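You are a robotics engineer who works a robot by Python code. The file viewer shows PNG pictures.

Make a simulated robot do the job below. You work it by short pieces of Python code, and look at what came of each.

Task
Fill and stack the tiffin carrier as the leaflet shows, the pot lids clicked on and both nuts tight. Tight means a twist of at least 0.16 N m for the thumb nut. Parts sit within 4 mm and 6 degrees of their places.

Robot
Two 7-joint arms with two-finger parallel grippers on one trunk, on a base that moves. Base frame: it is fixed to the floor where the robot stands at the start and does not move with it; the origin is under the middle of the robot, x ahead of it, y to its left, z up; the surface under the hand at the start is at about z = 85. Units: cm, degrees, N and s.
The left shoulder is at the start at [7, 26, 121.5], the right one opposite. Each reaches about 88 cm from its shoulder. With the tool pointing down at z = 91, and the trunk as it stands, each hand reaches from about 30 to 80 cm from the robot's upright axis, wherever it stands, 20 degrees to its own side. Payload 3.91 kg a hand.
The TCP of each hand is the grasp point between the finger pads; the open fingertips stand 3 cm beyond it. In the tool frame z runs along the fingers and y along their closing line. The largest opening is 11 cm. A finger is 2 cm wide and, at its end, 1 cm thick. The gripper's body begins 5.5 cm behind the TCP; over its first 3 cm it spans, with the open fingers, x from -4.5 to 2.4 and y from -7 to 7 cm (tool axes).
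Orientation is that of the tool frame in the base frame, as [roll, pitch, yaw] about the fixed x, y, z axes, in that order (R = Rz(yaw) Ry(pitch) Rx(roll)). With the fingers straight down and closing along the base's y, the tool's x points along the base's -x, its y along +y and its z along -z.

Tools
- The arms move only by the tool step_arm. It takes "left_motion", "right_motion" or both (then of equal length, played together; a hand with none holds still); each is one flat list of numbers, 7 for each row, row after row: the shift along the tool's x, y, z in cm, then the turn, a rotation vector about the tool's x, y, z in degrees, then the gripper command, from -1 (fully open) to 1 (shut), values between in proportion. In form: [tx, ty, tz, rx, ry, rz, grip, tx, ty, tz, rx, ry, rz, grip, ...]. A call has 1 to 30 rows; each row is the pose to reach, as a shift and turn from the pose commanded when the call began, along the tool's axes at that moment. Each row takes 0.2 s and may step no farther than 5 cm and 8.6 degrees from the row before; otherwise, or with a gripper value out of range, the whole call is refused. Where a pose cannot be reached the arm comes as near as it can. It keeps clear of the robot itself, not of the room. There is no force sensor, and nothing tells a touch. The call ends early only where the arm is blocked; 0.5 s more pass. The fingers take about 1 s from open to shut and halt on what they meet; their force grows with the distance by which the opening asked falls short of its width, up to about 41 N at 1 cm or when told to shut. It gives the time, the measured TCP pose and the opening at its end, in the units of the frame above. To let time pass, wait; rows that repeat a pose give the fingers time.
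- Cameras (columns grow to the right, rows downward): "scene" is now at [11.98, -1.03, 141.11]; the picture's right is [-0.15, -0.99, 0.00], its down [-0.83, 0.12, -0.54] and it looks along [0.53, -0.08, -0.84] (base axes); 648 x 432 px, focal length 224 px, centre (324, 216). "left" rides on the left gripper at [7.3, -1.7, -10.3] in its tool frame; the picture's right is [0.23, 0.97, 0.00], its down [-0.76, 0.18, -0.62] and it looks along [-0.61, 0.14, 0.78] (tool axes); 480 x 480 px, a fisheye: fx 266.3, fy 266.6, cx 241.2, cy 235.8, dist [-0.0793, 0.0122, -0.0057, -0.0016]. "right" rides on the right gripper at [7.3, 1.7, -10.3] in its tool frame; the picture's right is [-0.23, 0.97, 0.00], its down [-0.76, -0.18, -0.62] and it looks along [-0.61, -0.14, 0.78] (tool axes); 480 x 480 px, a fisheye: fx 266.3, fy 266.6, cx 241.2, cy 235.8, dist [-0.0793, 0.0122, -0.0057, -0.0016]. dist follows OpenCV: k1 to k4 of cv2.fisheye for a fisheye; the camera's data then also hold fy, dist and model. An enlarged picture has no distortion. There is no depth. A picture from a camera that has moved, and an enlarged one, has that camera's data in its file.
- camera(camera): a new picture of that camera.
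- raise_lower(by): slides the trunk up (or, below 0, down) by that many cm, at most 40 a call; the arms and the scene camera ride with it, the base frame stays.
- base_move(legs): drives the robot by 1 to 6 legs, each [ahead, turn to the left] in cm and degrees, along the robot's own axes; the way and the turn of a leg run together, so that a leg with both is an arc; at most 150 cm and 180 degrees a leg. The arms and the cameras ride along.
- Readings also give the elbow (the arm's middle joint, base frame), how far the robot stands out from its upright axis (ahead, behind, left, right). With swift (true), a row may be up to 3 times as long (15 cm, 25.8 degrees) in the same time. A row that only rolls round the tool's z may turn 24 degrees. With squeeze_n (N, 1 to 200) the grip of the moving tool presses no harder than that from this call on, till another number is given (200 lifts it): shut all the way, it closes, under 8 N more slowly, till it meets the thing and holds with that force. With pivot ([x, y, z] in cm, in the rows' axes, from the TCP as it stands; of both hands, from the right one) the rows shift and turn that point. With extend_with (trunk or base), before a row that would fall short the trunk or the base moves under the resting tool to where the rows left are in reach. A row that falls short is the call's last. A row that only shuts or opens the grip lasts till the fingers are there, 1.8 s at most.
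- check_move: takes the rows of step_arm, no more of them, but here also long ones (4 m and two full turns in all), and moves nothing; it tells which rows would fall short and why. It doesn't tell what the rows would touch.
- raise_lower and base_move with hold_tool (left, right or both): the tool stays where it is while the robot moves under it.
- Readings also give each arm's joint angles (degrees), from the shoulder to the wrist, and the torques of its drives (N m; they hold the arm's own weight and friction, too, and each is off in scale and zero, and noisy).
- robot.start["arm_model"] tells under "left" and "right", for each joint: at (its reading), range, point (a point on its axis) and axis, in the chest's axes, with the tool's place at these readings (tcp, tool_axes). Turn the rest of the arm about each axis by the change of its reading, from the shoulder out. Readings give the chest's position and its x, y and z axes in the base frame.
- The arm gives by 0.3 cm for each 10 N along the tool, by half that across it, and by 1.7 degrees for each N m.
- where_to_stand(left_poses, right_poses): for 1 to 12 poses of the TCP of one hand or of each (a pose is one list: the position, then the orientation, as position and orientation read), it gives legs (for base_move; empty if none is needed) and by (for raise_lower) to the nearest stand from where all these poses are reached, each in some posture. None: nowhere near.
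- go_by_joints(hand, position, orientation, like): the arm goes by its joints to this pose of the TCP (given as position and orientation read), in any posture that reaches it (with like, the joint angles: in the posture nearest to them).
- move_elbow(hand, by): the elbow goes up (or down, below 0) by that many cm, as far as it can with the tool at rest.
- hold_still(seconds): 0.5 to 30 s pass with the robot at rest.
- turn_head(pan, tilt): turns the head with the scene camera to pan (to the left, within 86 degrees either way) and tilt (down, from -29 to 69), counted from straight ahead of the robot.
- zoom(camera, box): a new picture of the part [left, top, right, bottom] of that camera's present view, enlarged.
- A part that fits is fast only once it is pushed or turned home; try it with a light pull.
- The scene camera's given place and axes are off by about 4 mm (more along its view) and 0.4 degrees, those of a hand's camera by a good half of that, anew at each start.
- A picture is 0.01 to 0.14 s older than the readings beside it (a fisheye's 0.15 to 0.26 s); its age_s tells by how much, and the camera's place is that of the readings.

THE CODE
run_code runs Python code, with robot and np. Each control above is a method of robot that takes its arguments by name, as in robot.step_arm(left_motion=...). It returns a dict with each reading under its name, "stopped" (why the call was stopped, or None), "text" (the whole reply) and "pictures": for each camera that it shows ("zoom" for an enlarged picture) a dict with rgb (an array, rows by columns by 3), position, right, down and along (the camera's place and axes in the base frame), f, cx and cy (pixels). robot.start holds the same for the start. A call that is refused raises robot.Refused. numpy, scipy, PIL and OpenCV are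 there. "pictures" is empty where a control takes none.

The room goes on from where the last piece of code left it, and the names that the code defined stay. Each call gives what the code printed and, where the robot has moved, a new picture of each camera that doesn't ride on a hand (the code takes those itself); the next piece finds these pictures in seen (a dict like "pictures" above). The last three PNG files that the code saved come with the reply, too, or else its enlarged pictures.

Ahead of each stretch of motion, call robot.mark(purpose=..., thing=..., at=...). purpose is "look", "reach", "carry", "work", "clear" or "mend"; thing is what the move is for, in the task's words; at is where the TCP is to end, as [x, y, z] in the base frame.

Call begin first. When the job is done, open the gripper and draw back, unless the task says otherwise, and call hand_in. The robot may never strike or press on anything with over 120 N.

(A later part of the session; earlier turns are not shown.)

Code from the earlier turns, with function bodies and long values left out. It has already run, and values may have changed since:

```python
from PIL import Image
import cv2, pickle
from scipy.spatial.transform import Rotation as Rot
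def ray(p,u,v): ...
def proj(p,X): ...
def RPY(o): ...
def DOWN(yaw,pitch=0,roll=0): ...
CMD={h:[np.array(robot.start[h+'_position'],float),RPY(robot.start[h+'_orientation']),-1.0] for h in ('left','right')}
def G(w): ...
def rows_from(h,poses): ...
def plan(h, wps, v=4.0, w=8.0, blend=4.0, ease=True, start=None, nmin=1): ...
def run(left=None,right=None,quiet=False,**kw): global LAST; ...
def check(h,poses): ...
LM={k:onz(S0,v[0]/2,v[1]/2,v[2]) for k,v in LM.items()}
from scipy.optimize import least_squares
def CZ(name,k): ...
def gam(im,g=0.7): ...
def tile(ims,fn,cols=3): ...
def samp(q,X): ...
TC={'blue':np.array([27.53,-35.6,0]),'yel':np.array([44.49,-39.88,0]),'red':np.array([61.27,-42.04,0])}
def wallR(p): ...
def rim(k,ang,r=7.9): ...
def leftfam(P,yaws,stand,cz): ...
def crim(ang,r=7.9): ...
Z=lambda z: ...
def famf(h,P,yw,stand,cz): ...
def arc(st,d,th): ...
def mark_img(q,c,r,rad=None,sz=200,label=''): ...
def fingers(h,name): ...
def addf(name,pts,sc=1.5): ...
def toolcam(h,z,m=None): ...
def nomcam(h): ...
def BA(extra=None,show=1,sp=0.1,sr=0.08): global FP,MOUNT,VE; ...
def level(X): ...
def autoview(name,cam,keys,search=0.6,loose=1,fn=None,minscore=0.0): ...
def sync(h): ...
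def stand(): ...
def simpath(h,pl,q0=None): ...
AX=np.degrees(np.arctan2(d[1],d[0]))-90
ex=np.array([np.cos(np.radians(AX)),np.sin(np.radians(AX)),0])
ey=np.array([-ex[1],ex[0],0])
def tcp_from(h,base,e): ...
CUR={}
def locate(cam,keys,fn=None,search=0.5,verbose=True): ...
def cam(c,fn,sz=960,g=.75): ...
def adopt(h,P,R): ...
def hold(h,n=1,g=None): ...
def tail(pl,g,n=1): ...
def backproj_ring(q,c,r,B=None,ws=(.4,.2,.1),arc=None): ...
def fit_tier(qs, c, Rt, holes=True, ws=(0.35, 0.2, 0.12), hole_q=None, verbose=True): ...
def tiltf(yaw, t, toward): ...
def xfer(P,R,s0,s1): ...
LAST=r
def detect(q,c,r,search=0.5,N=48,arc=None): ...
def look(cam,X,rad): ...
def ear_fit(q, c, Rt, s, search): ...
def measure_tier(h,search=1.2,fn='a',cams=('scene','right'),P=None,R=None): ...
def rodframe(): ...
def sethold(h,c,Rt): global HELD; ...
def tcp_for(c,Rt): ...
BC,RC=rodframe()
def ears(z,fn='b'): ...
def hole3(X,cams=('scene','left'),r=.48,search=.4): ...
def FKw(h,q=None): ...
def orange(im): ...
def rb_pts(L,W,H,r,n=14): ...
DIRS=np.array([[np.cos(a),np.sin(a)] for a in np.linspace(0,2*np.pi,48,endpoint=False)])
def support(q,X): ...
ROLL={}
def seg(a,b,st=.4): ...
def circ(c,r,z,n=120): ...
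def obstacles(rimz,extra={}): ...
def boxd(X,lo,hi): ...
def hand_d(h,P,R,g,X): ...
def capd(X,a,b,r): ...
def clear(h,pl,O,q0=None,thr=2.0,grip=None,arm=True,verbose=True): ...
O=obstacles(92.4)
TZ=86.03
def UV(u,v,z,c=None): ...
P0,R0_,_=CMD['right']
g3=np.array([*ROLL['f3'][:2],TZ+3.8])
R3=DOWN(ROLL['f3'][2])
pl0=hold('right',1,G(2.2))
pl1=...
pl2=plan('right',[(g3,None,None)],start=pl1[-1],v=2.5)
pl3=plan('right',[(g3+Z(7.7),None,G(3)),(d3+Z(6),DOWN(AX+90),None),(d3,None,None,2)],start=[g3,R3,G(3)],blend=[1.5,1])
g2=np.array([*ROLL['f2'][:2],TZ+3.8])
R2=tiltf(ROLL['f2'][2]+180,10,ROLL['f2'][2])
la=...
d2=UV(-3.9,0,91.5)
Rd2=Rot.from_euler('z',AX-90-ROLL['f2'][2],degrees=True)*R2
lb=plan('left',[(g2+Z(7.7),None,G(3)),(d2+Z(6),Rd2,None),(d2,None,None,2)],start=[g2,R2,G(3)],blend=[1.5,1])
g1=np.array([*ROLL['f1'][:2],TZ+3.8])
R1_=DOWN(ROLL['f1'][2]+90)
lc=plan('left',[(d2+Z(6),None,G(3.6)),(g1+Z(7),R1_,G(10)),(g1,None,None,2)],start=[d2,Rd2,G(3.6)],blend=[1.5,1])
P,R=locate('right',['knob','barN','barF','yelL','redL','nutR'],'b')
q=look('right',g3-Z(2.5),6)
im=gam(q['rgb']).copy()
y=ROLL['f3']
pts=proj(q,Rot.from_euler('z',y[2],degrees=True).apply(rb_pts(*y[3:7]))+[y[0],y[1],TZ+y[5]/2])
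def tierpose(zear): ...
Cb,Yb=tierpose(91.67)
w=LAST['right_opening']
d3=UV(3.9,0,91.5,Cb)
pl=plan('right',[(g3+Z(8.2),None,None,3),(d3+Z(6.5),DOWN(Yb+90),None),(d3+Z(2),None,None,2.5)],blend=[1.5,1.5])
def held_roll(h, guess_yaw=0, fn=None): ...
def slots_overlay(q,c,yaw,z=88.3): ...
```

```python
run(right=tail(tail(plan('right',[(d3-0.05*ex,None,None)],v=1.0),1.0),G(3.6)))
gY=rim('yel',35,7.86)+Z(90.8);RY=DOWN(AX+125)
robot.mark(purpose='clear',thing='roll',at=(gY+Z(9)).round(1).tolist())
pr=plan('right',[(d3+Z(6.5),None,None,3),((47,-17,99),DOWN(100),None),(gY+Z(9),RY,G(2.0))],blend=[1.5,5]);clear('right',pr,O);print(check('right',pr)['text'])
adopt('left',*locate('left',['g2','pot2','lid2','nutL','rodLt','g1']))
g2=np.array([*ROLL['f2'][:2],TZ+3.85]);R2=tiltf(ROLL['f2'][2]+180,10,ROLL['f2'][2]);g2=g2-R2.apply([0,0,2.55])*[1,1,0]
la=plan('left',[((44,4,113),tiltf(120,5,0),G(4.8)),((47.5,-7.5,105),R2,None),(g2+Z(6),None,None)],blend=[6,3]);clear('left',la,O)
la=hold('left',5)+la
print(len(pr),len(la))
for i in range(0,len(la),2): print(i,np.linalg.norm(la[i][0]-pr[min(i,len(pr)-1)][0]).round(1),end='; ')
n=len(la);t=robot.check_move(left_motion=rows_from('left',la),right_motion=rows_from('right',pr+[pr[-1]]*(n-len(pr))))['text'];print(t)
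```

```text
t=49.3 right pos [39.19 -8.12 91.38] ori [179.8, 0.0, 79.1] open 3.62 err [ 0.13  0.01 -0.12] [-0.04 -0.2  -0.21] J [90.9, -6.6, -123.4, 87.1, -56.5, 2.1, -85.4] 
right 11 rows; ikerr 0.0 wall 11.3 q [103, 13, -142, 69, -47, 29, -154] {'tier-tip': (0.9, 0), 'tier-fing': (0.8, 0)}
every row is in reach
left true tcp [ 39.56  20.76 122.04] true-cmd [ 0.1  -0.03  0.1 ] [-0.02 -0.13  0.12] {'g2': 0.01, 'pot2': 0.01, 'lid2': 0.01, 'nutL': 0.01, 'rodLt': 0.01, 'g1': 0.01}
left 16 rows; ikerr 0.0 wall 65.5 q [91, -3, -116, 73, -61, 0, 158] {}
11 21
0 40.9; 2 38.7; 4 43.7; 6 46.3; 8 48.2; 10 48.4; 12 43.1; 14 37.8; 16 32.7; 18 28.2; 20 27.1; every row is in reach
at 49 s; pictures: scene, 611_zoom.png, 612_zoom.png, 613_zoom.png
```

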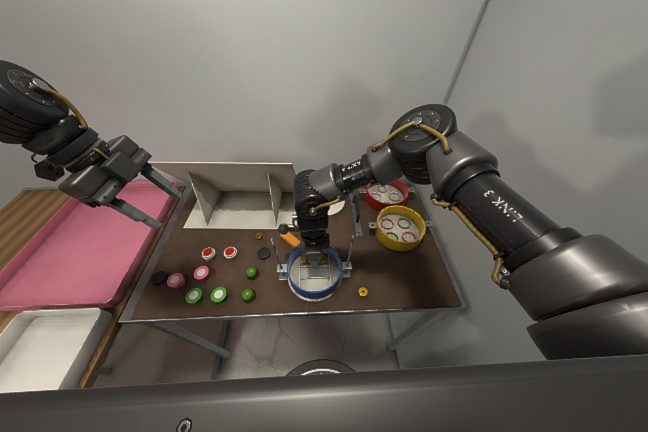

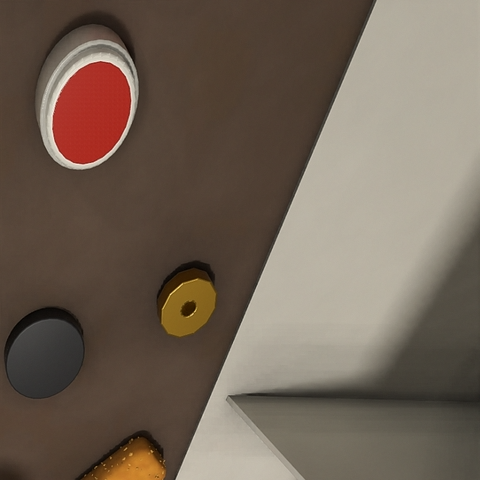

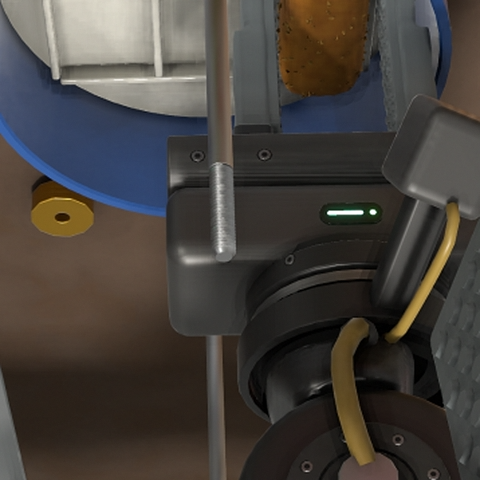

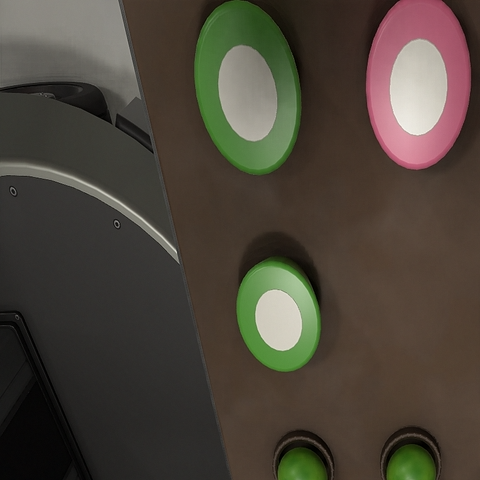

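```python
robot.mark(purpose='reach',thing='roll',at=g2.round(1).tolist())
run(left=la,right=pr);print(LAST['right_elbow'],wallR(LAST['right_elbow']))
locate('scene',['rodLt','rodRt','g2','pot2','nutR','lid2'])
P,R=locate('left',['lid2','nutL','barN','barF','yelL','knob','rodRt'],'b')
def roll_overlay(q,y,z0=TZ,im=None):
    im=gam(q['rgb']).copy() if im is None else im
    pts=proj(q,Rot.from_euler('z',y[2],degrees=True).apply(rb_pts(8.6,3.05,2.54,.9))+[y[0],y[1],z0+1.27]);cv2.polylines(im,[cv2.convexHull(pts.astype(np.int32))],True,(0,255,255),1);return im
q=look('scene',BC+Z(90),9)
tile([roll_overlay(look('left',g2-Z(2.5),6),ROLL['f2']),roll_overlay(q,[*UV(3.9,0,0,Cb)[:2],Yb+90],87.5)],'a',2)
```

```text
t=54.2 left pos [50.5  -9.72 95.64] ori [-180.0, 10.1, 160.4] open 4.8 err [-0.09 -0.08 -0.24] [-0.03 -0.09  0.11] J [90.0, -2.0, -112.6, 72.0, -64.3, -2.4, 156.3] 
t=54.2 right pos [ 51.92 -36.69  99.71] ori [179.8, -0.2, 114.4] open 1.97 err [ 0.19 -0.24 -0.09] [ 0.26 -0.1   0.24] J [102.0, 14.6, -137.1, 66.8, -51.9, 27.0, -158.1] 
[30.36, -41.11, 137.0] 10.682425555376824
scene [-0.01 -0.01  0.01 -0.01 -0.    0.  ] {'rodLt': 0.01, 'rodRt': 0.01, 'g2': 0.0, 'pot2': 0.01, 'nutR': 0.01, 'lid2': 0.01}
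left true tcp [50.55 -9.72 95.86] true-cmd [-0.04 -0.08 -0.02] [ 0.01 -0.02  0.18] {'lid2': 0.0, 'nutL': 0.0, 'barN': 0.01, 'yelL': 0.01}
at 54 s; pictures: scene, b.png, a.png
```

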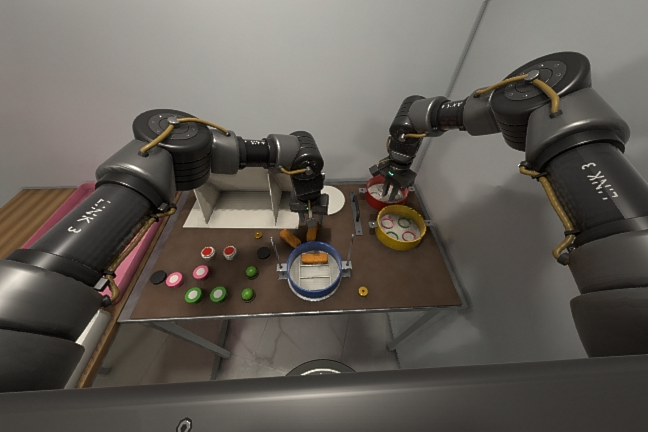

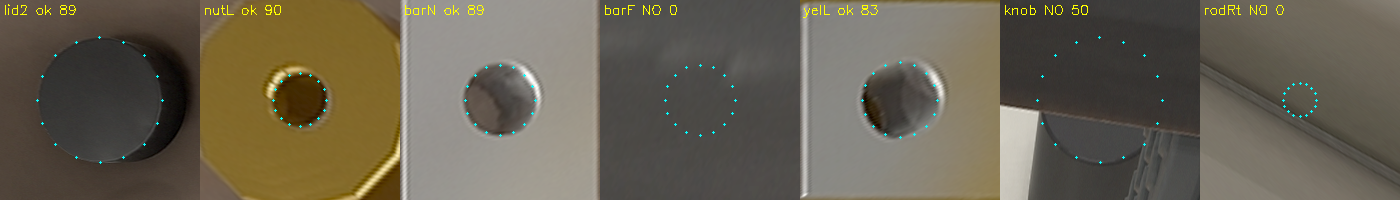

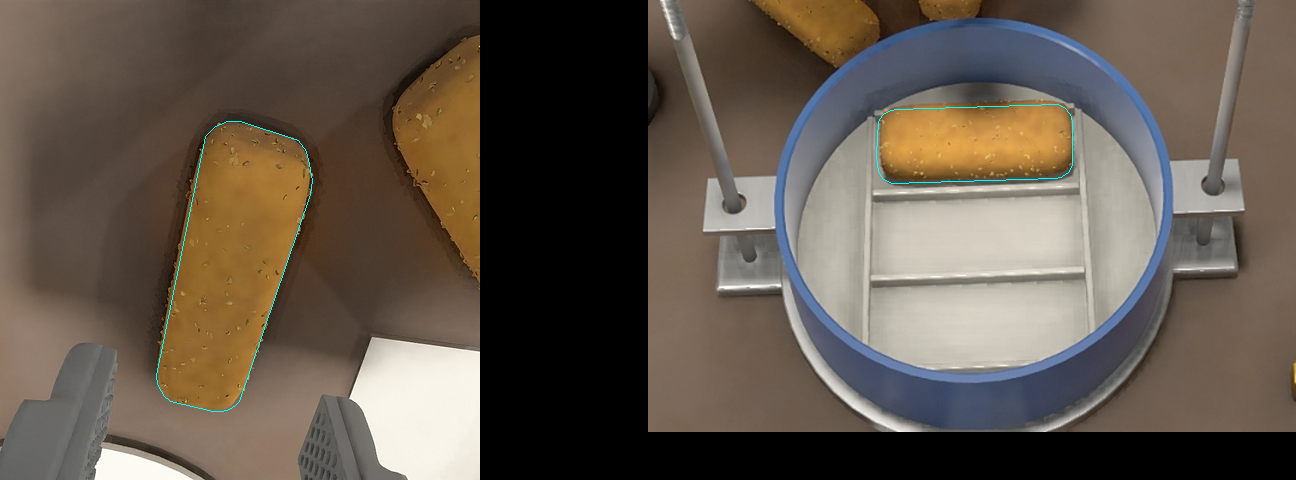

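```python
adopt('left',P,R)
run(left=tail(tail(plan('left',[(g2,R2,None)],v=2.5),G(4.8)),1.0),squeeze_n=12)
w=LAST['left_opening']
Rd2=Rot.from_euler('z',Yb-90-ROLL['f2'][2],degrees=True)*R2;d2=UV(-3.9,0,91.58,Cb)-Rd2.apply([0,0,2.55])*[1,1,0]
robot.mark(purpose='carry',thing='roll',at=d2.round(1).tolist())
pl=plan('left',[(g2+Z(8.4),None,None,3),(UV(1,-1.5,98.3),Rot.from_euler('z',42,degrees=True)*Rd2,None),(d2+Z(6.7),Rd2,None),(d2+Z(2),None,None,2.5)],blend=[1.5,3,1.5]);clear('left',pl,O,grip=G(3.1),thr=3)
if 2.3<w<3.4 and clear('left',pl,{'rodL':O['rodL'],'leaf':O['leaf']},grip=G(3.1),verbose=False)>1.2:
    run(left=pl);CUR['left']=None
    q=look('scene',BC+Z(90),9);im=slots_overlay(q,Cb,Yb)
    tile([roll_overlay(look('left',d2-Z(.5),7),[*UV(-3.9,0,0,Cb)[:2],Yb+90],89.73),roll_overlay(q,[*UV(-3.9,0,0,Cb)[:2],Yb+90],89.73,im)],'a',2)
```

```text
t=57.1 left pos [50.69 -9.75 89.93] ori [180.0, 9.9, 159.9] open 3.03 err [ 0.1  -0.11  0.05] [ 0.03  0.09 -0.39] J [83.5, -3.5, -115.0, 65.4, -60.1, -4.8, 151.6] 
left 16 rows; ikerr 0.0 wall 65.3 q [89, 4, -116, 112, -56, -12, 103] {'tier-tip': (1.2, 15), 'rodR-motor': (2.8, 8), 'tier-fing': (1.2, 15), 'rodL-j6': (2.9, 15)}
t=60.8 left pos [31.5  -6.22 93.61] ori [-180.0, 10.1, 78.9] open 3.03 err [-0.03  0.02  0.03] [-0.1   0.02 -0.41] J [89.4, 5.1, -114.4, 112.5, -57.5, -12.1, 103.1]
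at 61 s; pictures: scene, a.png
```

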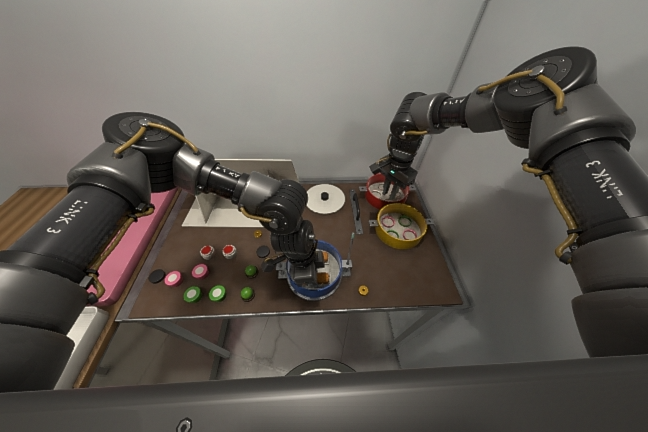

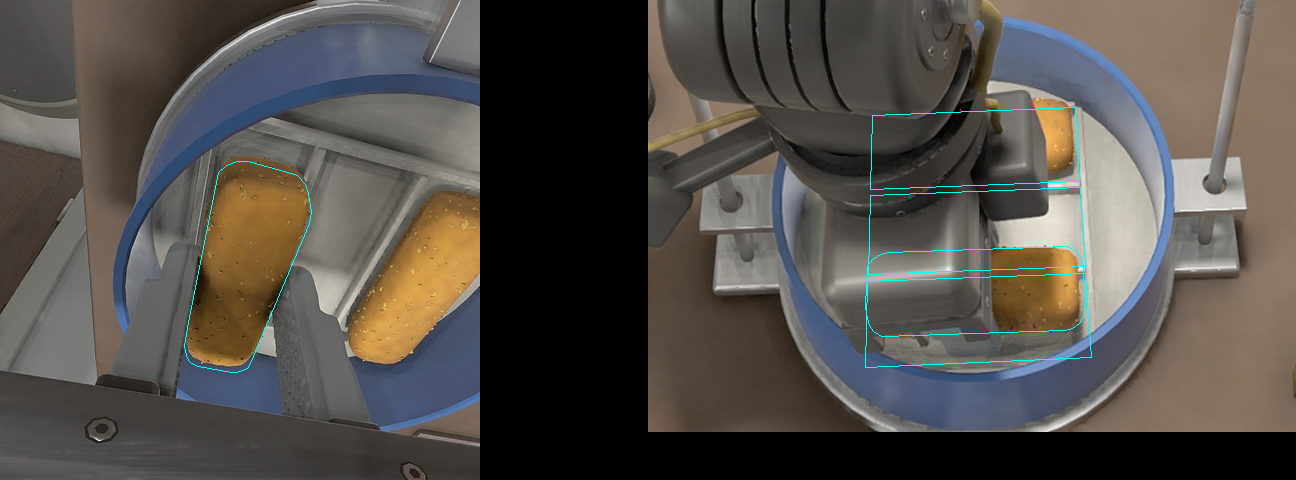

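```python
run(left=tail(tail(plan('left',[(d2-0.06*ey,None,None)],v=1.0),1.0),G(3.6)))
g1=np.array([*ROLL['f1'][:2],TZ+3.75]);R1_=DOWN(ROLL['f1'][2]+90)
robot.mark(purpose='reach',thing='roll',at=g1.round(1).tolist())
pl=plan('left',[(d2+Z(6),None,None,3),(UV(-1,-1,101.5),DOWN(90),G(5)),(UV(10,2,101.5),DOWN(115),G(9)),(g1+Z(6.5),R1_,G(9.7))],blend=[1,3,3]);q=clear('left',pl,O,thr=3)
clear('left',plan('left',[(g1,None,None)],start=pl[-1]),O,q,thr=3)
if clear('left',pl,{k:O[k] for k in ('rodL','rodR','leaf')},verbose=False)>1.2:
    run(left=pl)
    P,R=locate('left',['lid2','nutL','barN','nutR','yelL','knob','pot2'],'b')
    q=look('scene',BC+Z(90),9)
    tile([roll_overlay(look('left',g1-Z(2.5),6),ROLL['f1']),roll_overlay(q,[*UV(-3.9,0,0,Cb)[:2],Yb+90],87.5)],'a',2)
```

```text
t=62.3 left pos [31.48 -5.99 91.6 ] ori [-180.0, 10.1, 79.0] open 3.63 err [-0.04  0.31  0.02] [-0.1   0.02 -0.31] J [87.0, 4.9, -115.5, 110.6, -56.6, -13.8, 101.2] 
left 10 rows; ikerr 0.0 wall 66.6 q [94, 7, -115, 80, -66, 8, 120] {'rodL-j6': (2.6, 0), 'tier-tip': (0.9, 0), 'tier-fing': (0.7, 0), 'rodR-motor': (3.0, 4)}
left 3 rows; ikerr 0.0 wall 70.6 q [87, 5, -119, 74, -61, 5, 117] {'tier-tip': (1.3, 0), 'tier-fing': (0.8, 1), 'leaf-tip': (0.4, 2), 'leaf-fing': (2.6, 2)}
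t=65.2 left pos [49.61 -1.65 96.27] ori [-179.8, -0.1, 125.7] open 9.68 err [ 0.15  0.1  -0.01] [-0.04  0.22 -0.12] J [92.7, 6.8, -115.0, 79.2, -66.1, 7.4, 119.3] 
left true tcp [49.54 -1.62 96.28] true-cmd [ 0.08  0.12 -0.  ] [ 0.05  0.29 -0.24] {'lid2': 0.01, 'nutL': 0.01, 'pot2': 0.01}
at 65 s; pictures: scene, b.png, a.png
```

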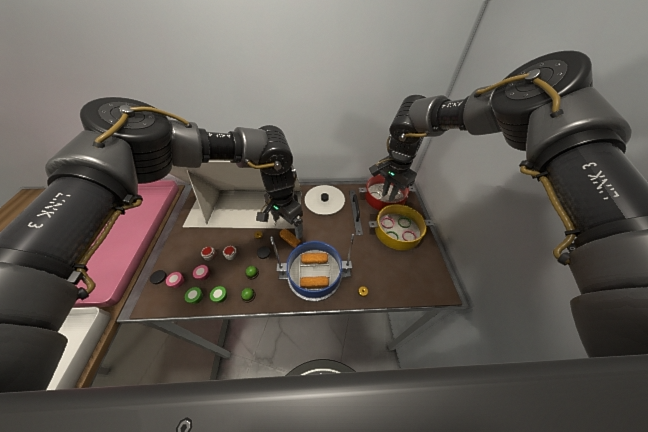

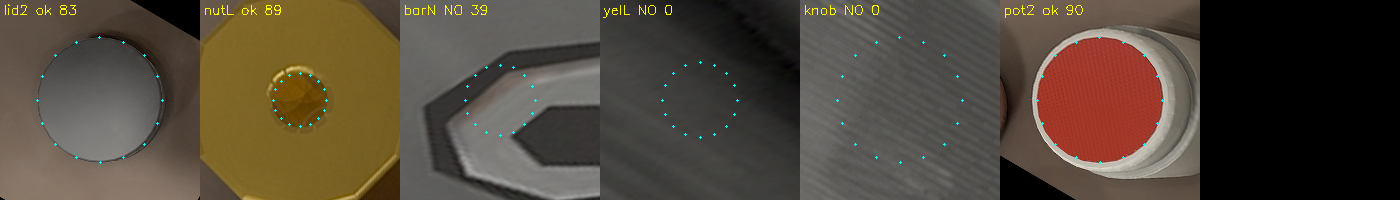

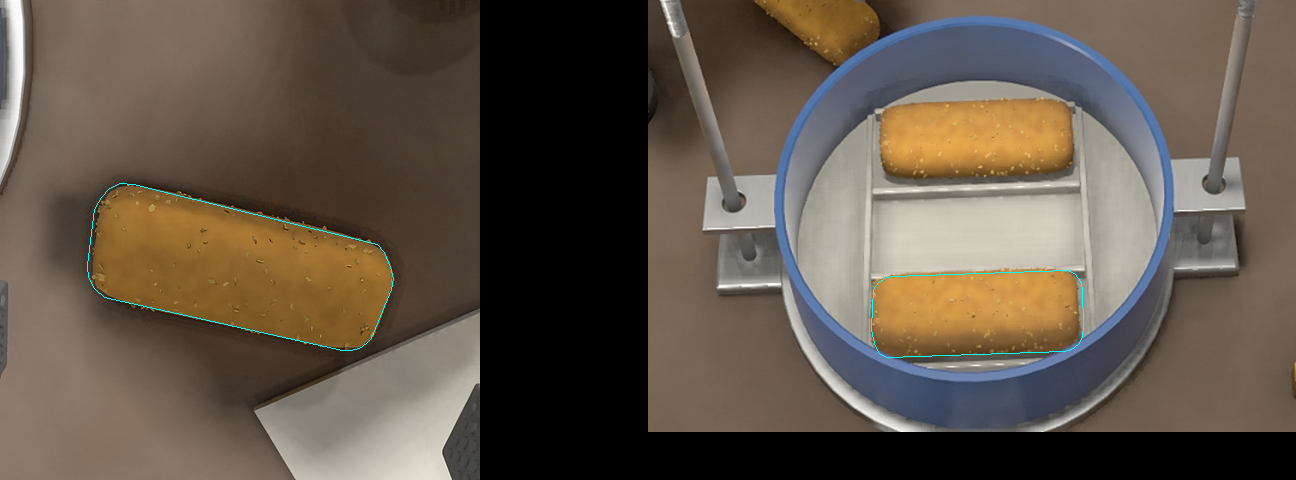

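```python
adopt('left',P,R)
run(left=tail(tail(plan('left',[(g1,R1_,None)],v=2.2),G(9.7)),1.0),squeeze_n=14)
print(LAST['left_opening'])
d1=UV(0,0,91.5,Cb)
plA=plan('left',[(g1+Z(8.5),None,None,3),(UV(9,0,98.5),DOWN(155),None),(d1+Z(6.8),DOWN(Yb+180),None),(d1+Z(2),None,None,2.5)],blend=[1.5,3,1.5])
plB=plan('left',[(g1+Z(11.5),None,None,3.5),(UV(5,1,101.5),DOWN(60),None),(d1+Z(8),DOWN(Yb),None),(d1+Z(2),None,None,2.5)],blend=[2,3,1.5])
for pl in (plA,plB): clear('left',pl,O,grip=G(8.6),thr=3);print(check('left',pl)['text'])
```

```text
t=67.9 left pos [49.51 -1.75 89.68] ori [179.8, 0.2, 126.1] open 8.35 err [ 0.05 -0.   -0.1 ] [-0.04 -0.28  0.28] J [85.6, 5.0, -117.1, 72.9, -62.2, 3.4, 116.3] 
8.35
left 12 rows; ikerr 4.6 wall 67.1 q [79, 4, -99, 90, -77, -6, 169] {'leaf-tip': (1.8, 0), 'tier-tip': (1.9, 1), 'tier-fing': (1.3, 0), 'rodL-cam': (2.7, 4), 'ears-tip': (2.9, 11), 'ears-fing': (2.9, 11)}
left hand would fall short: row 9, 10, 11, 12 (row 9: joint 5, 7 at its end (1 is at the shoulder); short by 2.2 cm and 4.0 degrees; another posture of the arm reaches the last pose; with extend_with the robot looks for a place from which the rows are in reach)
left 23 rows; ikerr 0.0 wall 63.2 q [98, -7, -127, 101, -52, 1, 15] {'leaf-tip': (2.2, 0), 'tier-tip': (1.9, 1), 'tier-fing': (1.3, 0), 'ears-tip': (2.9, 22), 'ears-fing': (2.9, 22)}
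every row is in reach
at 68 s; pictures: scene
```

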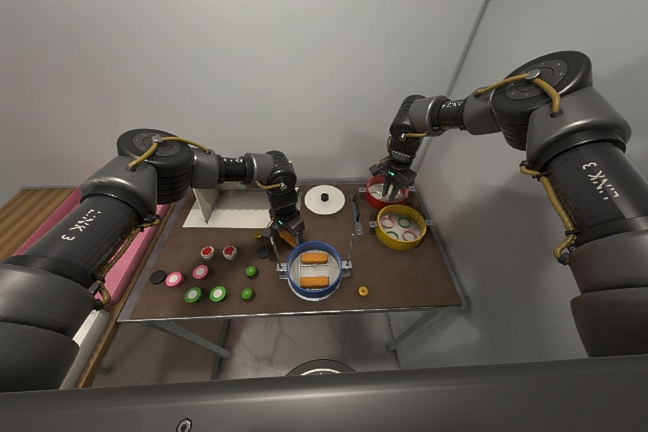

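```python
robot.mark(purpose='carry',thing='roll',at=d1.round(1).tolist())
run(left=plB);CUR['left']=None
q=look('scene',BC+Z(90),9);im=slots_overlay(q,Cb,Yb);y=[*Cb[:2],Yb+90]
tile([roll_overlay(look('left',d1-Z(.5),7),y,89.75),roll_overlay(q,y,89.75,im)],'a',2)
```

```text
t=73.0 left pos [35.1  -7.46 93.54] ori [-180.0, -0.3, -10.6] open 8.35 err [-0.17 -0.05  0.04] [-0.06 -0.29  0.09] J [98.1, -7.4, -127.6, 100.7, -50.9, 1.0, 15.5]
at 73 s; pictures: scene, a.png
```

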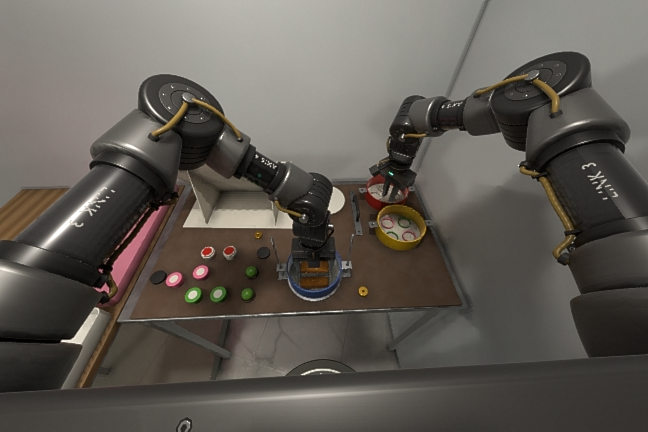

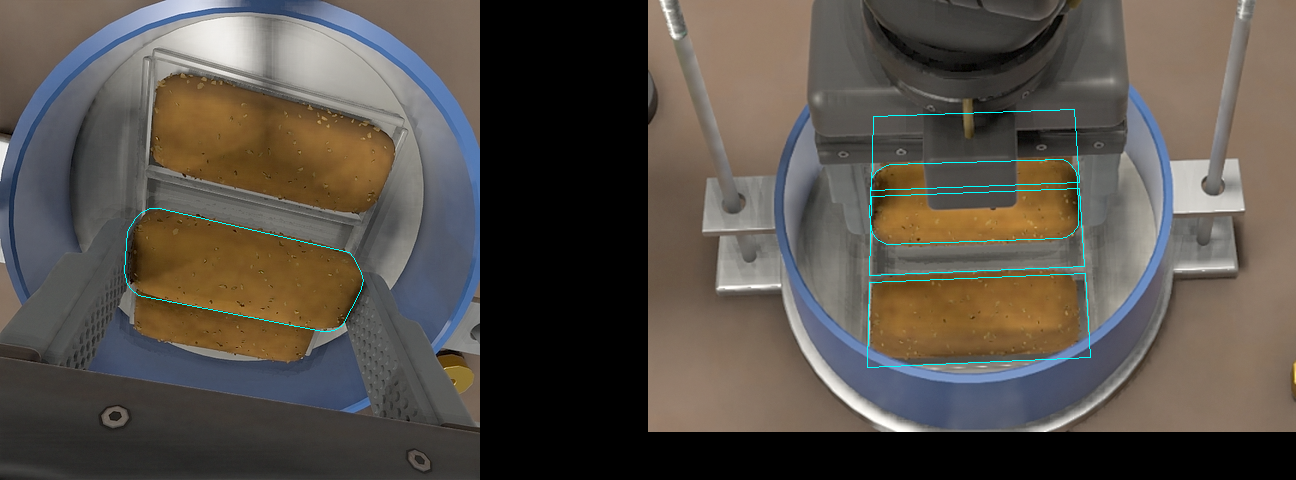

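```python
run(left=tail(tail(plan('left',[(d1+0.03*ex,None,None)],v=1.0),1.0),G(9.2)))
def scan(h,P,w,O,yaws):
    out=[]
    for y in yaws:
        pl=[[P+Z(dz),DOWN(y),G(w)] for dz in (0,1,2,4,6,9)]
        out.append((int(round(y)),clear(h,pl,O,arm=False,verbose=False,thr=3)))
    return out
for su,sv in ((1,1),(1,-1),(-1,1),(-1,-1)):
    others=np.vstack([circ(UV(3.11*a,3.11*b,0),2.15,95.7) for a in (1,-1) for b in (1,-1) if (a,b)!=(su,sv)])
    print(su,sv,[s for s in scan('left',UV(3.11*su,3.11*sv,97.3),5.0,obstacles(97.8,{'o':(others,0)}),np.arange(-60,170,5)) if s[1]>0.25])
P,R=locate('right',['yelL','barN','barF','redL','knob','yelR'],'b')
```

```text
t=74.4 left pos [35.31 -7.52 91.36] ori [-179.9, -0.3, -10.6] open 9.21 err [ 0.01 -0.11 -0.14] [ 0.04 -0.31  0.09] J [94.1, -6.6, -126.1, 98.1, -53.5, -1.1, 12.9] 
1 1 [(20, 0.4), (25, 0.5), (30, 0.8), (35, 0.8), (40, 0.7), (45, 0.5), (50, 0.3)]
1 -1 [(-60, 0.8), (-55, 0.8), (-50, 0.7), (-45, 0.5), (-40, 0.3), (110, 0.4), (115, 0.5), (120, 0.8), (125, 0.8), (130, 0.7), (135, 0.5), (140, 0.3)]
-1 1 [(-60, 0.8), (-55, 0.8), (-50, 0.7), (-45, 0.5), (-40, 0.3), (110, 0.4), (115, 0.5), (120, 0.8), (125, 0.8), (130, 0.7), (135, 0.5), (140, 0.3)]
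-1 -1 [(20, 0.4), (25, 0.5), (30, 0.8), (35, 0.8), (40, 0.7), (45, 0.5), (50, 0.3)]
right true tcp [ 51.91 -36.58  99.84] true-cmd [ 0.18 -0.13  0.04] [ 0.23 -0.21  0.16] {'yelL': 0.04, 'barN': 0.04, 'barF': 0.01, 'redL': 0.01, 'knob': 0.01, 'yelR': 0.0}
at 74 s; pictures: scene, b.png
```

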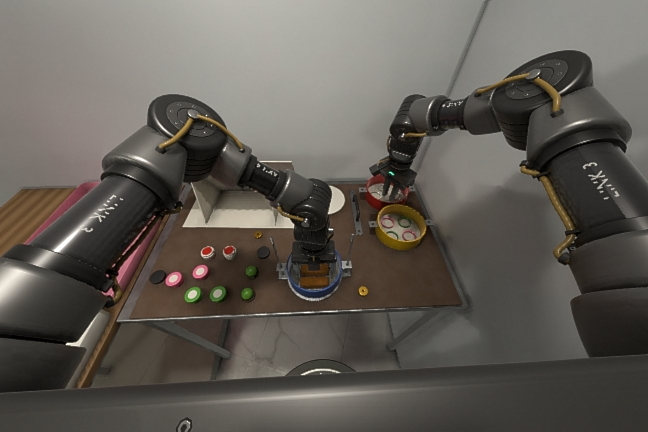

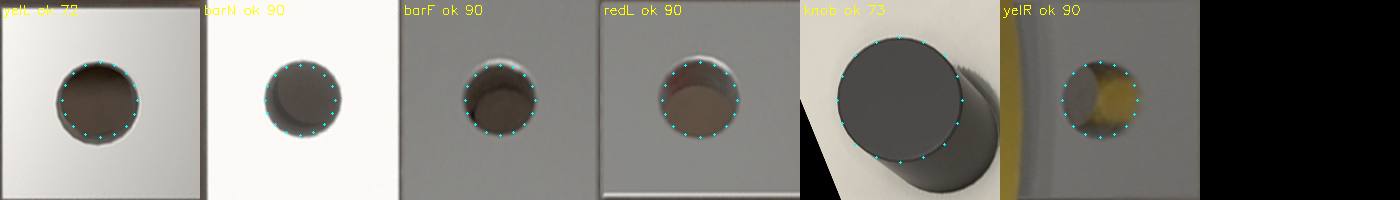

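```python
adopt('right',P,R)
gY=rim('yel',35,7.86)+Z(91.0)
RLp=tiltf(63,25,AX-90)
pl=plan('left',[(d1+Z(6),None,None,3),(d1+Z(21.5),DOWN(10),G(8)),((38,21,118),RLp,G(6.2))],blend=[1,4]);clear('left',pl,O,thr=3)
pr=plan('right',[(gY,RY,None)],v=2.2); pr=hold('right',len(pl)-len(pr))+pr
Oy={'red':(np.vstack([circ(TC['red'],7.89,z) for z in (91.4,90,88)]),.2),'yel':(circ(TC['yel'],7.89,91.4),.2)};clear('right',pr,Oy,thr=3)
robot.mark(purpose='reach',thing='yellow tier',at=gY.round(1).tolist())
run(left=pl,right=pr);print(LAST['right_elbow'],wallR(LAST['right_elbow']))
run(right=hold('right',1,1.0),squeeze_n=200)
locate('scene',['rodLt','rodRt','g2','pot2','nutR','lid2'])
q=look('scene',BC+Z(90),9);im=None
for u in (-3.9,0,3.9): im=roll_overlay(q,[*UV(u,0,0,Cb)[:2],Yb+90],87.5,im)
Image.fromarray(im).resize((1296,864),Image.LANCZOS).save('a.png');_=cam('right','b',720)
```

```text
left 14 rows; ikerr 0.0 wall 63.7 q [123, 63, -109, 129, -64, 27, 57] {'tier-tip': (2.0, 0), 'tier-fing': (1.6, 0), 'ears-tip': (2.6, 0), 'ears-fing': (2.5, 0)}
right 14 rows; ikerr 0.0 wall 10.4 q [92, 12, -139, 60, -47, 24, -159] {'red-tip': (0.9, 11), 'yel-tip': (0.7, 11), 'red-fing': (0.7, 13), 'yel-fing': (0.8, 13)}
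t=77.7 left pos [ 37.88  20.84 117.88] ori [172.2, 24.1, 61.2] open 6.18 err [-0.12 -0.16 -0.12] [-0.31 -0.25 -0.06] J [121.9, 63.6, -108.1, 129.4, -64.4, 26.8, 56.5] 
t=77.7 right pos [ 51.8  -36.49  90.96] ori [-179.8, 0.0, 114.1] open 1.97 err [ 0.07 -0.04 -0.04] [-0.08  0.18 -0.06] J [91.7, 11.9, -138.9, 58.7, -46.8, 24.5, -158.7] 
[30.76, -39.58, 130.35] 12.26035053694007
t=78.5 right pos [ 51.74 -36.33  90.87] ori [-179.9, 0.0, 114.2] open 0.43 err [ 0.01  0.12 -0.13] [-0.04  0.09  0.04] J [91.6, 11.9, -138.9, 58.6, -46.7, 24.4, -158.8] 
scene [-0.01 -0.01  0.02 -0.01  0.   -0.  ] {'rodLt': 0.01, 'rodRt': 0.01, 'g2': 0.01, 'pot2': 0.01, 'nutR': 0.01, 'lid2': 0.01}
at 79 s; pictures: scene, a.png, b.png
```

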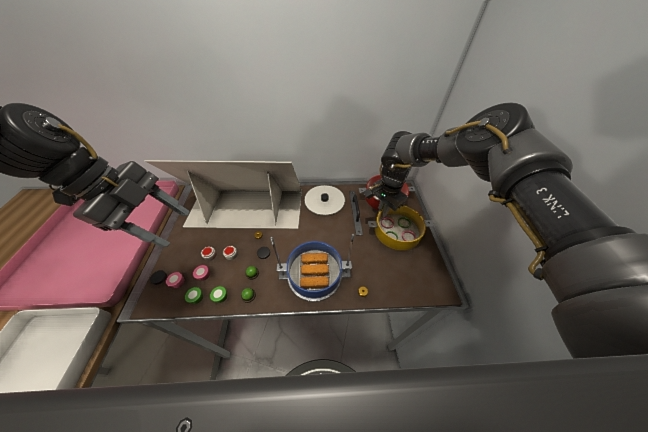

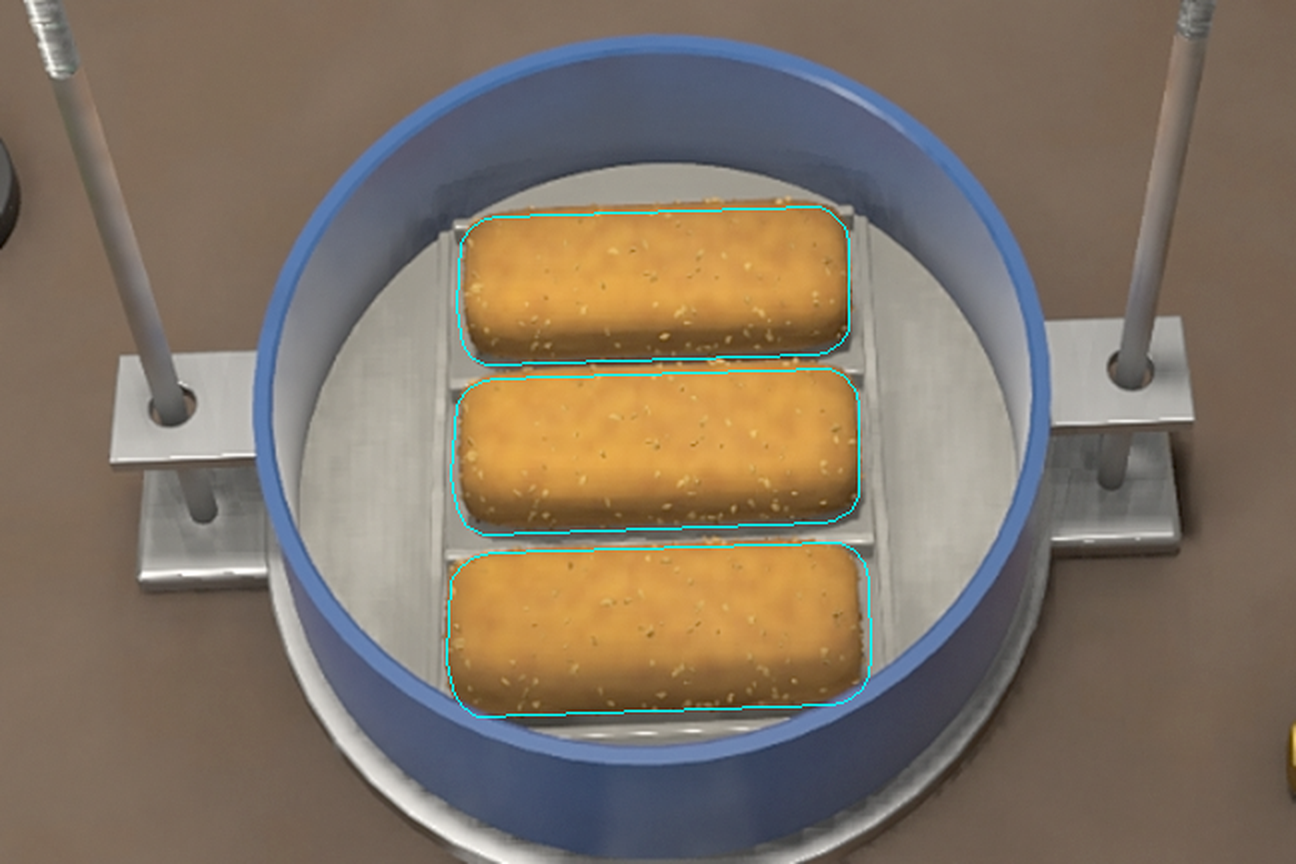

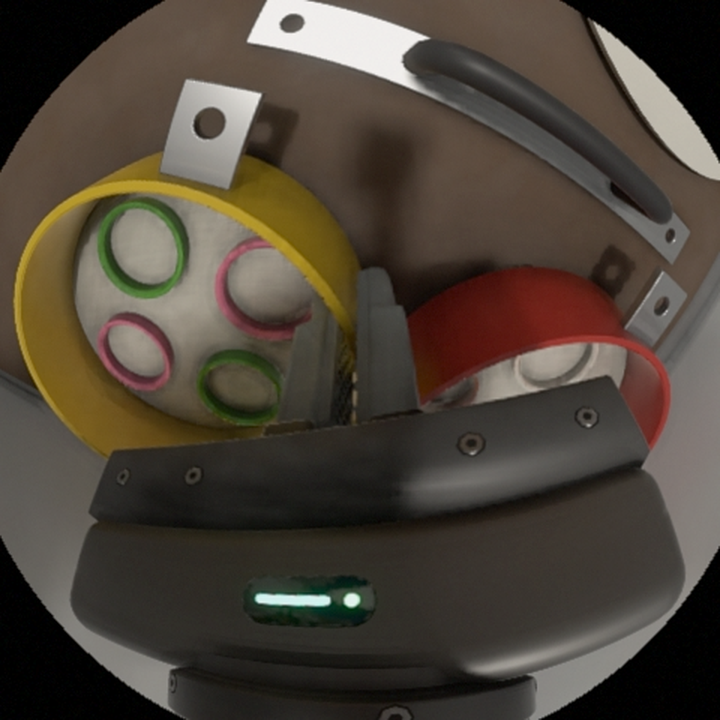

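```python
HELD=(RY.inv().apply(TC['yel']+Z(91.62)-gY),RY.inv()*Rot.from_euler('z',AX,degrees=True))
P,R=tcp_for(BC+Z(114.6),RC)
robot.mark(purpose='carry',thing='yellow tier',at=P.round(1).tolist())
pl=plan('right',[(gY+Z(8)-0.5*ex+0.3*ey,None,None,2.5),((48,-28,P[2]+.3),None,None,3.5),(P,R,None,3.5)],blend=[3,4]);clear('right',pl,O,thr=3);print(check('right',pl)['text'])
def tier_clear(pl):
    m=99
    for P_,R_,g in pl:
        c=P_+R_.apply(HELD[0]);Rt=R_*HELD[1]
        for k in ('rodLt','rodRt'):
            T=Rt.inv().apply(seg(LM[k]-Z(20),LM[k])-c);m=min(m,np.hypot(np.maximum(np.hypot(T[:,0],T[:,1])-8.1,0),np.maximum(np.maximum(T[:,2],-5.6-T[:,2]),0)).min(),boxd(T,[-1.2,-11,-1.1],[1.2,11,-.7]).min())
    return round(m,1)
print(tier_clear(pl))
if tier_clear(pl)>1.2:
    run(right=pl)
    locate('scene',['rodLt','rodRt','g1','g2','p2','pot1','pot2','lid2','nutL','nutR','barN'])
    locate('right',['rodLt','lid2','nutL','knob','barF'],'b')
    locate('left',['g2','pot2','lid2','nutL','nutR','rodLt'])
    c,Rt_=measure_tier('right')
```

```text
right 16 rows; ikerr 0.0 wall 10.3 q [117, -10, -113, 86, -64, 29, -118] {}
every row is in reach
1.8
t=82.2 right pos [ 42.56  -4.17 113.77] ori [179.9, 0.0, 114.2] open 0.43 err [ 0.18 -0.02 -0.21] [ 0.04 -0.09 -0.05] J [116.4, -9.5, -112.5, 85.1, -65.0, 28.0, -118.8] 
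scene [-0.   -0.    0.01 -0.    0.    0.01] {'rodLt': 0.0, 'rodRt': 0.01, 'g1': 0.0, 'g2': 0.0, 'p2': 0.01, 'pot1': 0.0, 'pot2': 0.01, 'lid2': 0.0, 'nutL': 0.01, 'nutR': 0.0, 'barN': 0.0}
right true tcp [ 42.6   -4.14 113.77] true-cmd [ 0.23  0.01 -0.21] [ 0.02 -0.02 -0.23] {'lid2': 0.01, 'nutL': 0.02, 'knob': 0.01, 'barF': 0.0}
left true tcp [ 37.96  21.04 117.85] true-cmd [-0.04  0.04 -0.15] [-0.12 -0.32 -0.13] {'g2': 0.01, 'pot2': 0.0, 'lid2': 0.02, 'nutL': 0.01, 'nutR': 0.0, 'rodLt': 0.01}
scene 1 [ 37.24   2.26 113.9 ] 1.05 (90, 0.02)
scene -1 [ 33.21 -16.74 113.9 ] 0.78 (75, 0.022)
right 1 [ 37.54   2.28 113.9 ] 1.95 (90, 0.009)
holes only [ 35.5   -7.33 114.25] [  0.61  -0.   -11.51]
tier [ 35.42  -7.33 114.36] rpy [  0.6   -0.01 -11.55] med 0.027 [90, 26, 42, 28, 20, 99, 30, 45, 28, 19]
 hole res 0.022 hole res 0.058 hole res 0.105
rodLt hole-rod u,v,z [0.33 0.11 6.51]
rodRt hole-rod u,v,z [0.06 0.09 6.31]
at 82 s; pictures: scene, b.png, a.png
```

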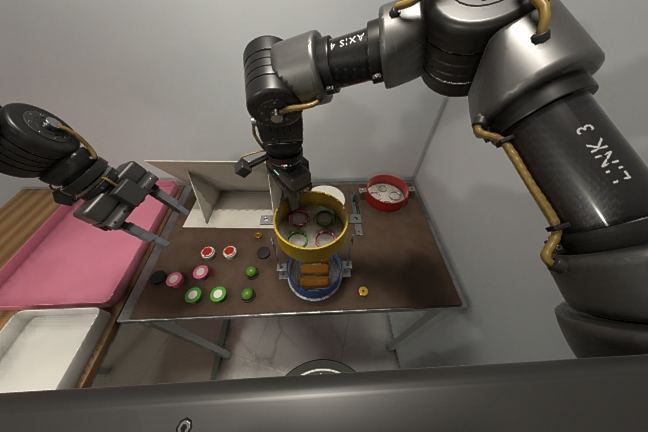

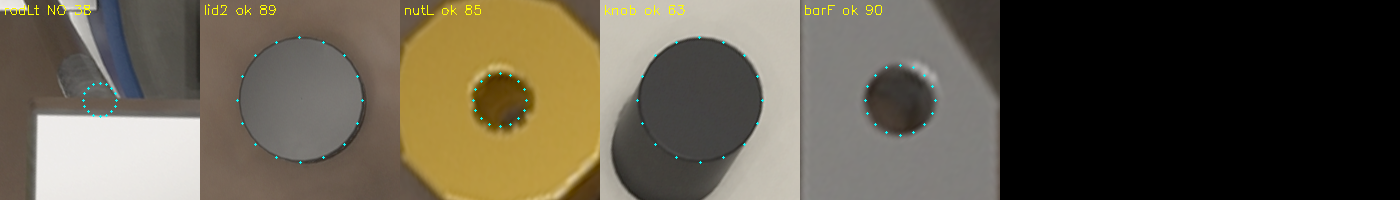

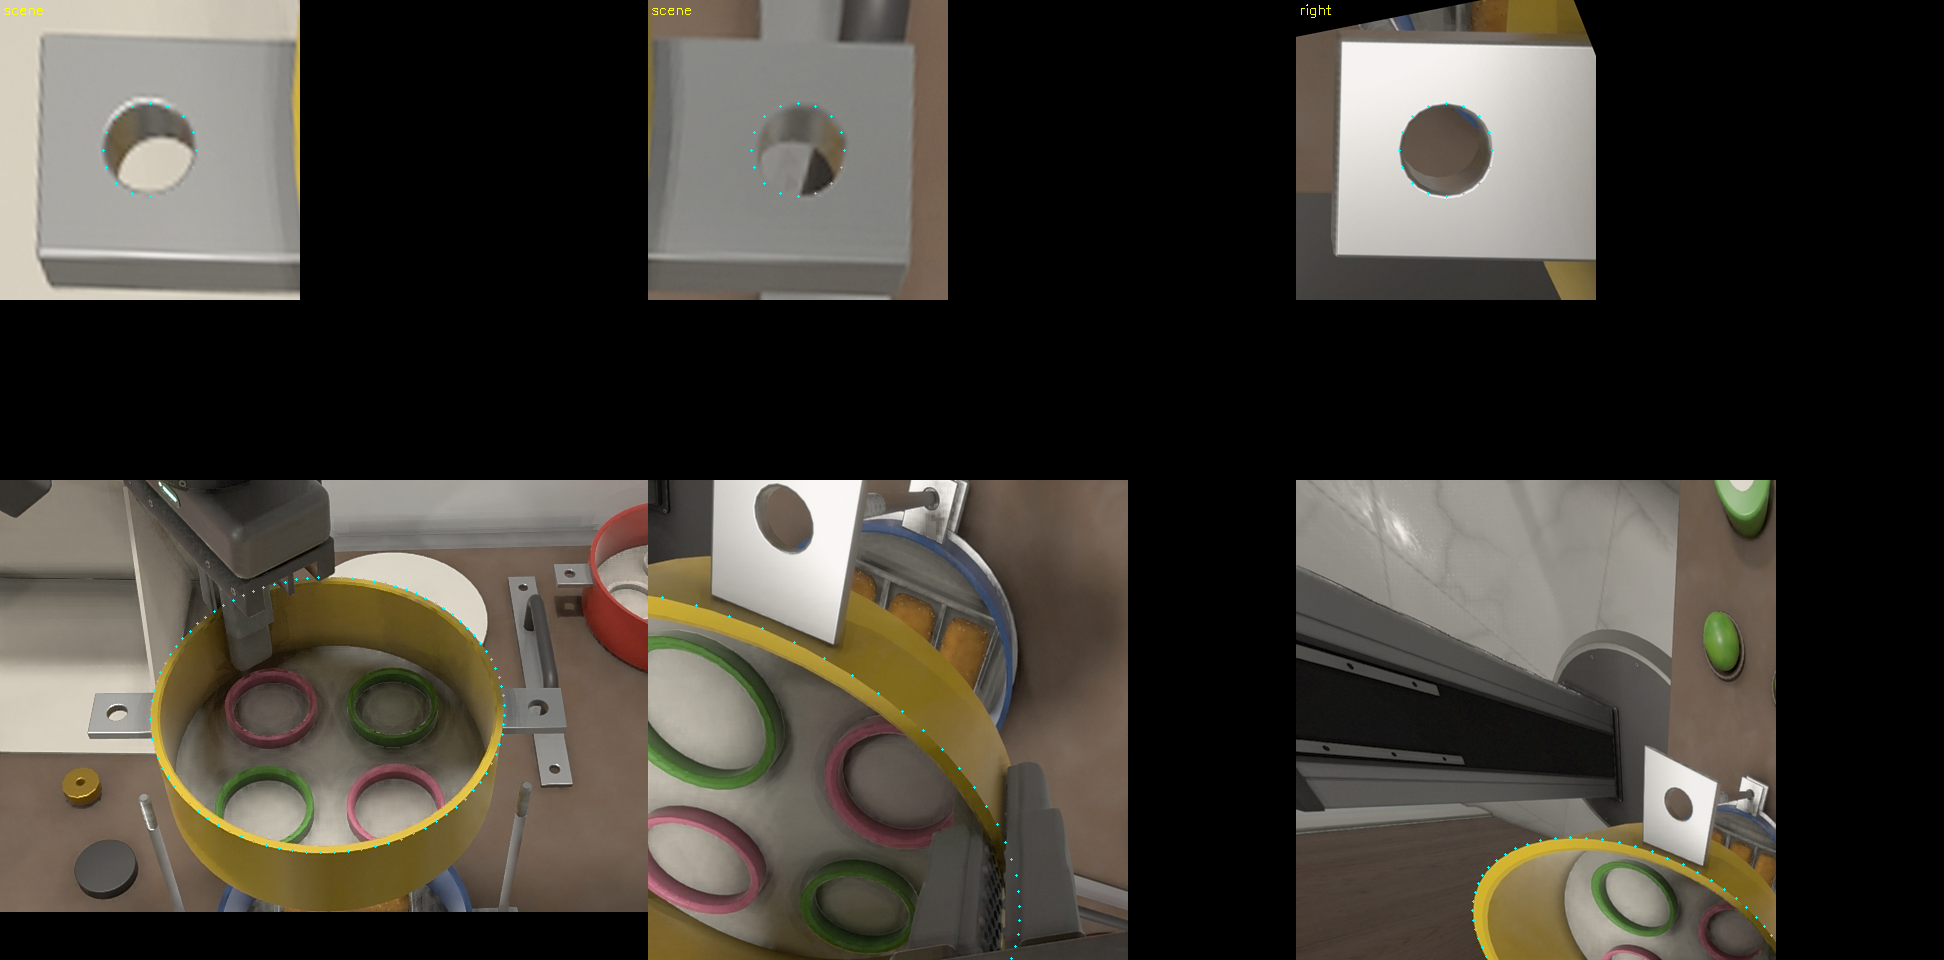

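```python
sethold('right',np.array([35.47,-7.33,114.29]),RPY([.6,0,-11.53]))
P,R=tcp_for(BC+Z(109.15),RC);run(right=plan('right',[(P,R,None)],v=1.8))
def holes_now(z,cams=('scene','left'),r=.48):
    L,e=hole3(LM['rodLt']*[1,1,0]+Z(z),cams,r,.7)
    X=LM['rodRt']*[1,1,0]+Z(L[2]);q=look('scene',X,1.6);x,sc,info=detect(q,X,r,.6)
    o,d=ray(q,*proj(q,x));ts=np.linspace(-1,1,201);C=x+ts[:,None]*d;xs=C[np.abs(np.linalg.norm(C-L,axis=1)-19.6).argmin()]
    f=lambda d:np.array([d@ex,d@ey,d[2]])
    print('L',f(L-LM['rodLt']),e,'R level',f(x-LM['rodRt']),'R by spacing',f(xs-LM['rodRt']));return L,x
locate('scene',['g1','g2','pot2','pot1','nutR','barN','lid2'])
L_,Rh=holes_now(108.45)
tile([gam(q['rgb']) for q in (look('left',LM['rodLt']+Z(.5),2.5),look('scene',LM['rodLt']+Z(.5),3),look('scene',LM['rodRt']+Z(.5),3))],'b')
```

```text
t=84.1 right pos [ 42.14  -3.99 108.58] ori [-179.5, 0.4, 114.8] open 0.43 err [ 0.07  0.12 -0.21] [ 0.02  0.17 -0.23] J [111.3, -10.8, -115.1, 85.4, -63.1, 23.3, -118.2] 
scene [-0.   -0.    0.01 -0.01  0.    0.  ] {'g1': 0.0, 'g2': 0.0, 'pot2': 0.0, 'pot1': 0.0, 'nutR': 0.01, 'barN': 0.0, 'lid2': 0.0}
L [-0.06  0.13  1.25] [0.04 0.04] R level [-0.06  0.04  1.25] R by spacing [-0.31  0.11  1.61]
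at 84 s; pictures: scene, b.png
```

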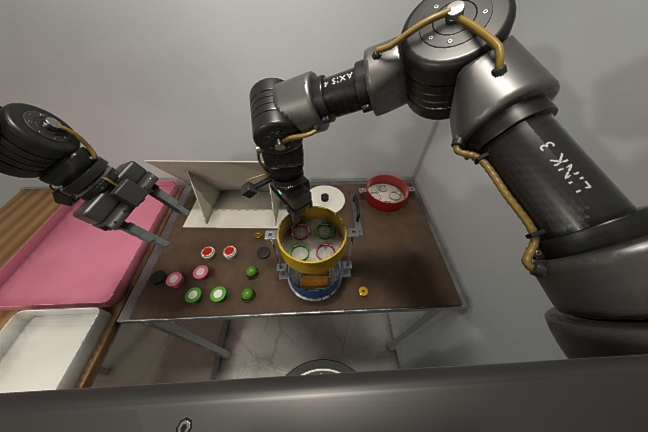

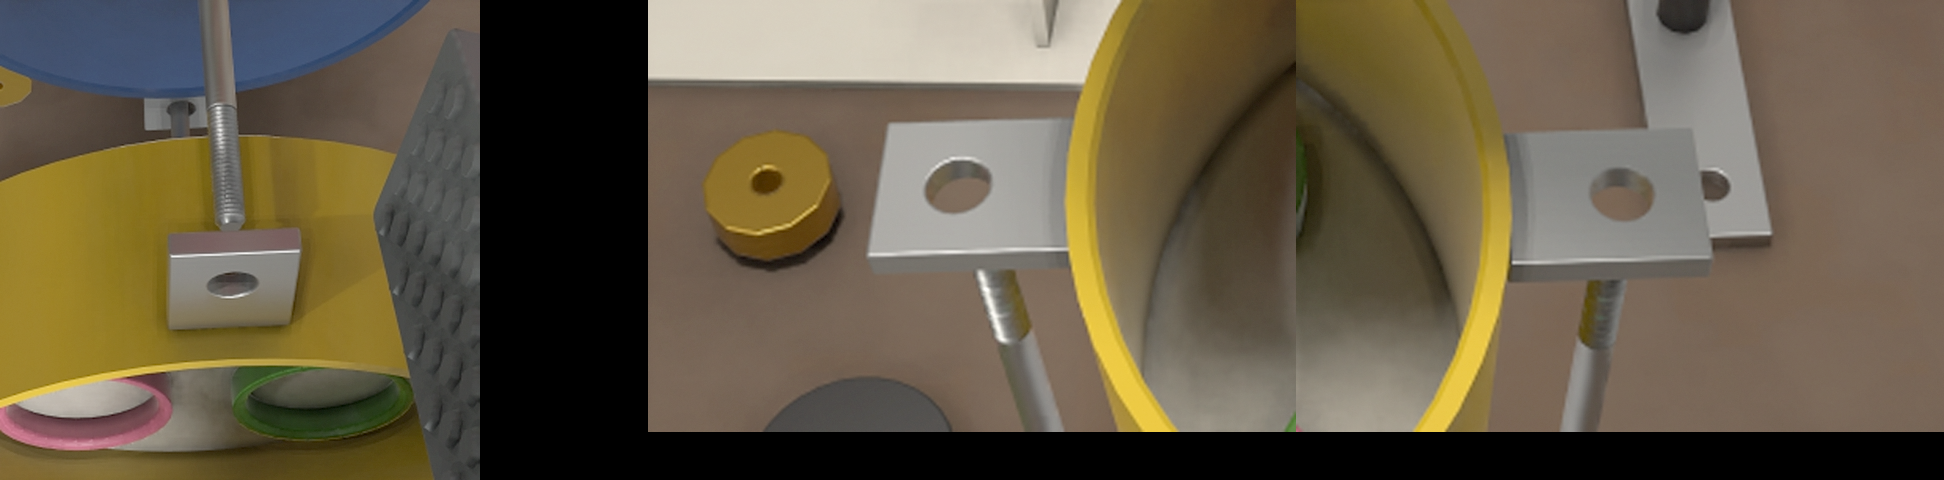

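```python
P0=CMD['right'][0]+0.08*ex-0.07*ey
run(right=plan('right',[(P0-Z(.5),None,None,.6),(P0-Z(2.5),None,None,.7)],blend=0,ease=False))
CUR['right']=None;ears(106.2)
```

```text
t=85.3 right pos [ 42.22  -4.11 106.28] ori [-179.5, 0.4, 114.8] open 0.43 err [ 0.08  0.09 -0.01] [ 0.02  0.17 -0.23] J [108.5, -11.2, -116.7, 84.9, -61.9, 20.9, -118.4]
at 85 s; pictures: scene, b.png
```

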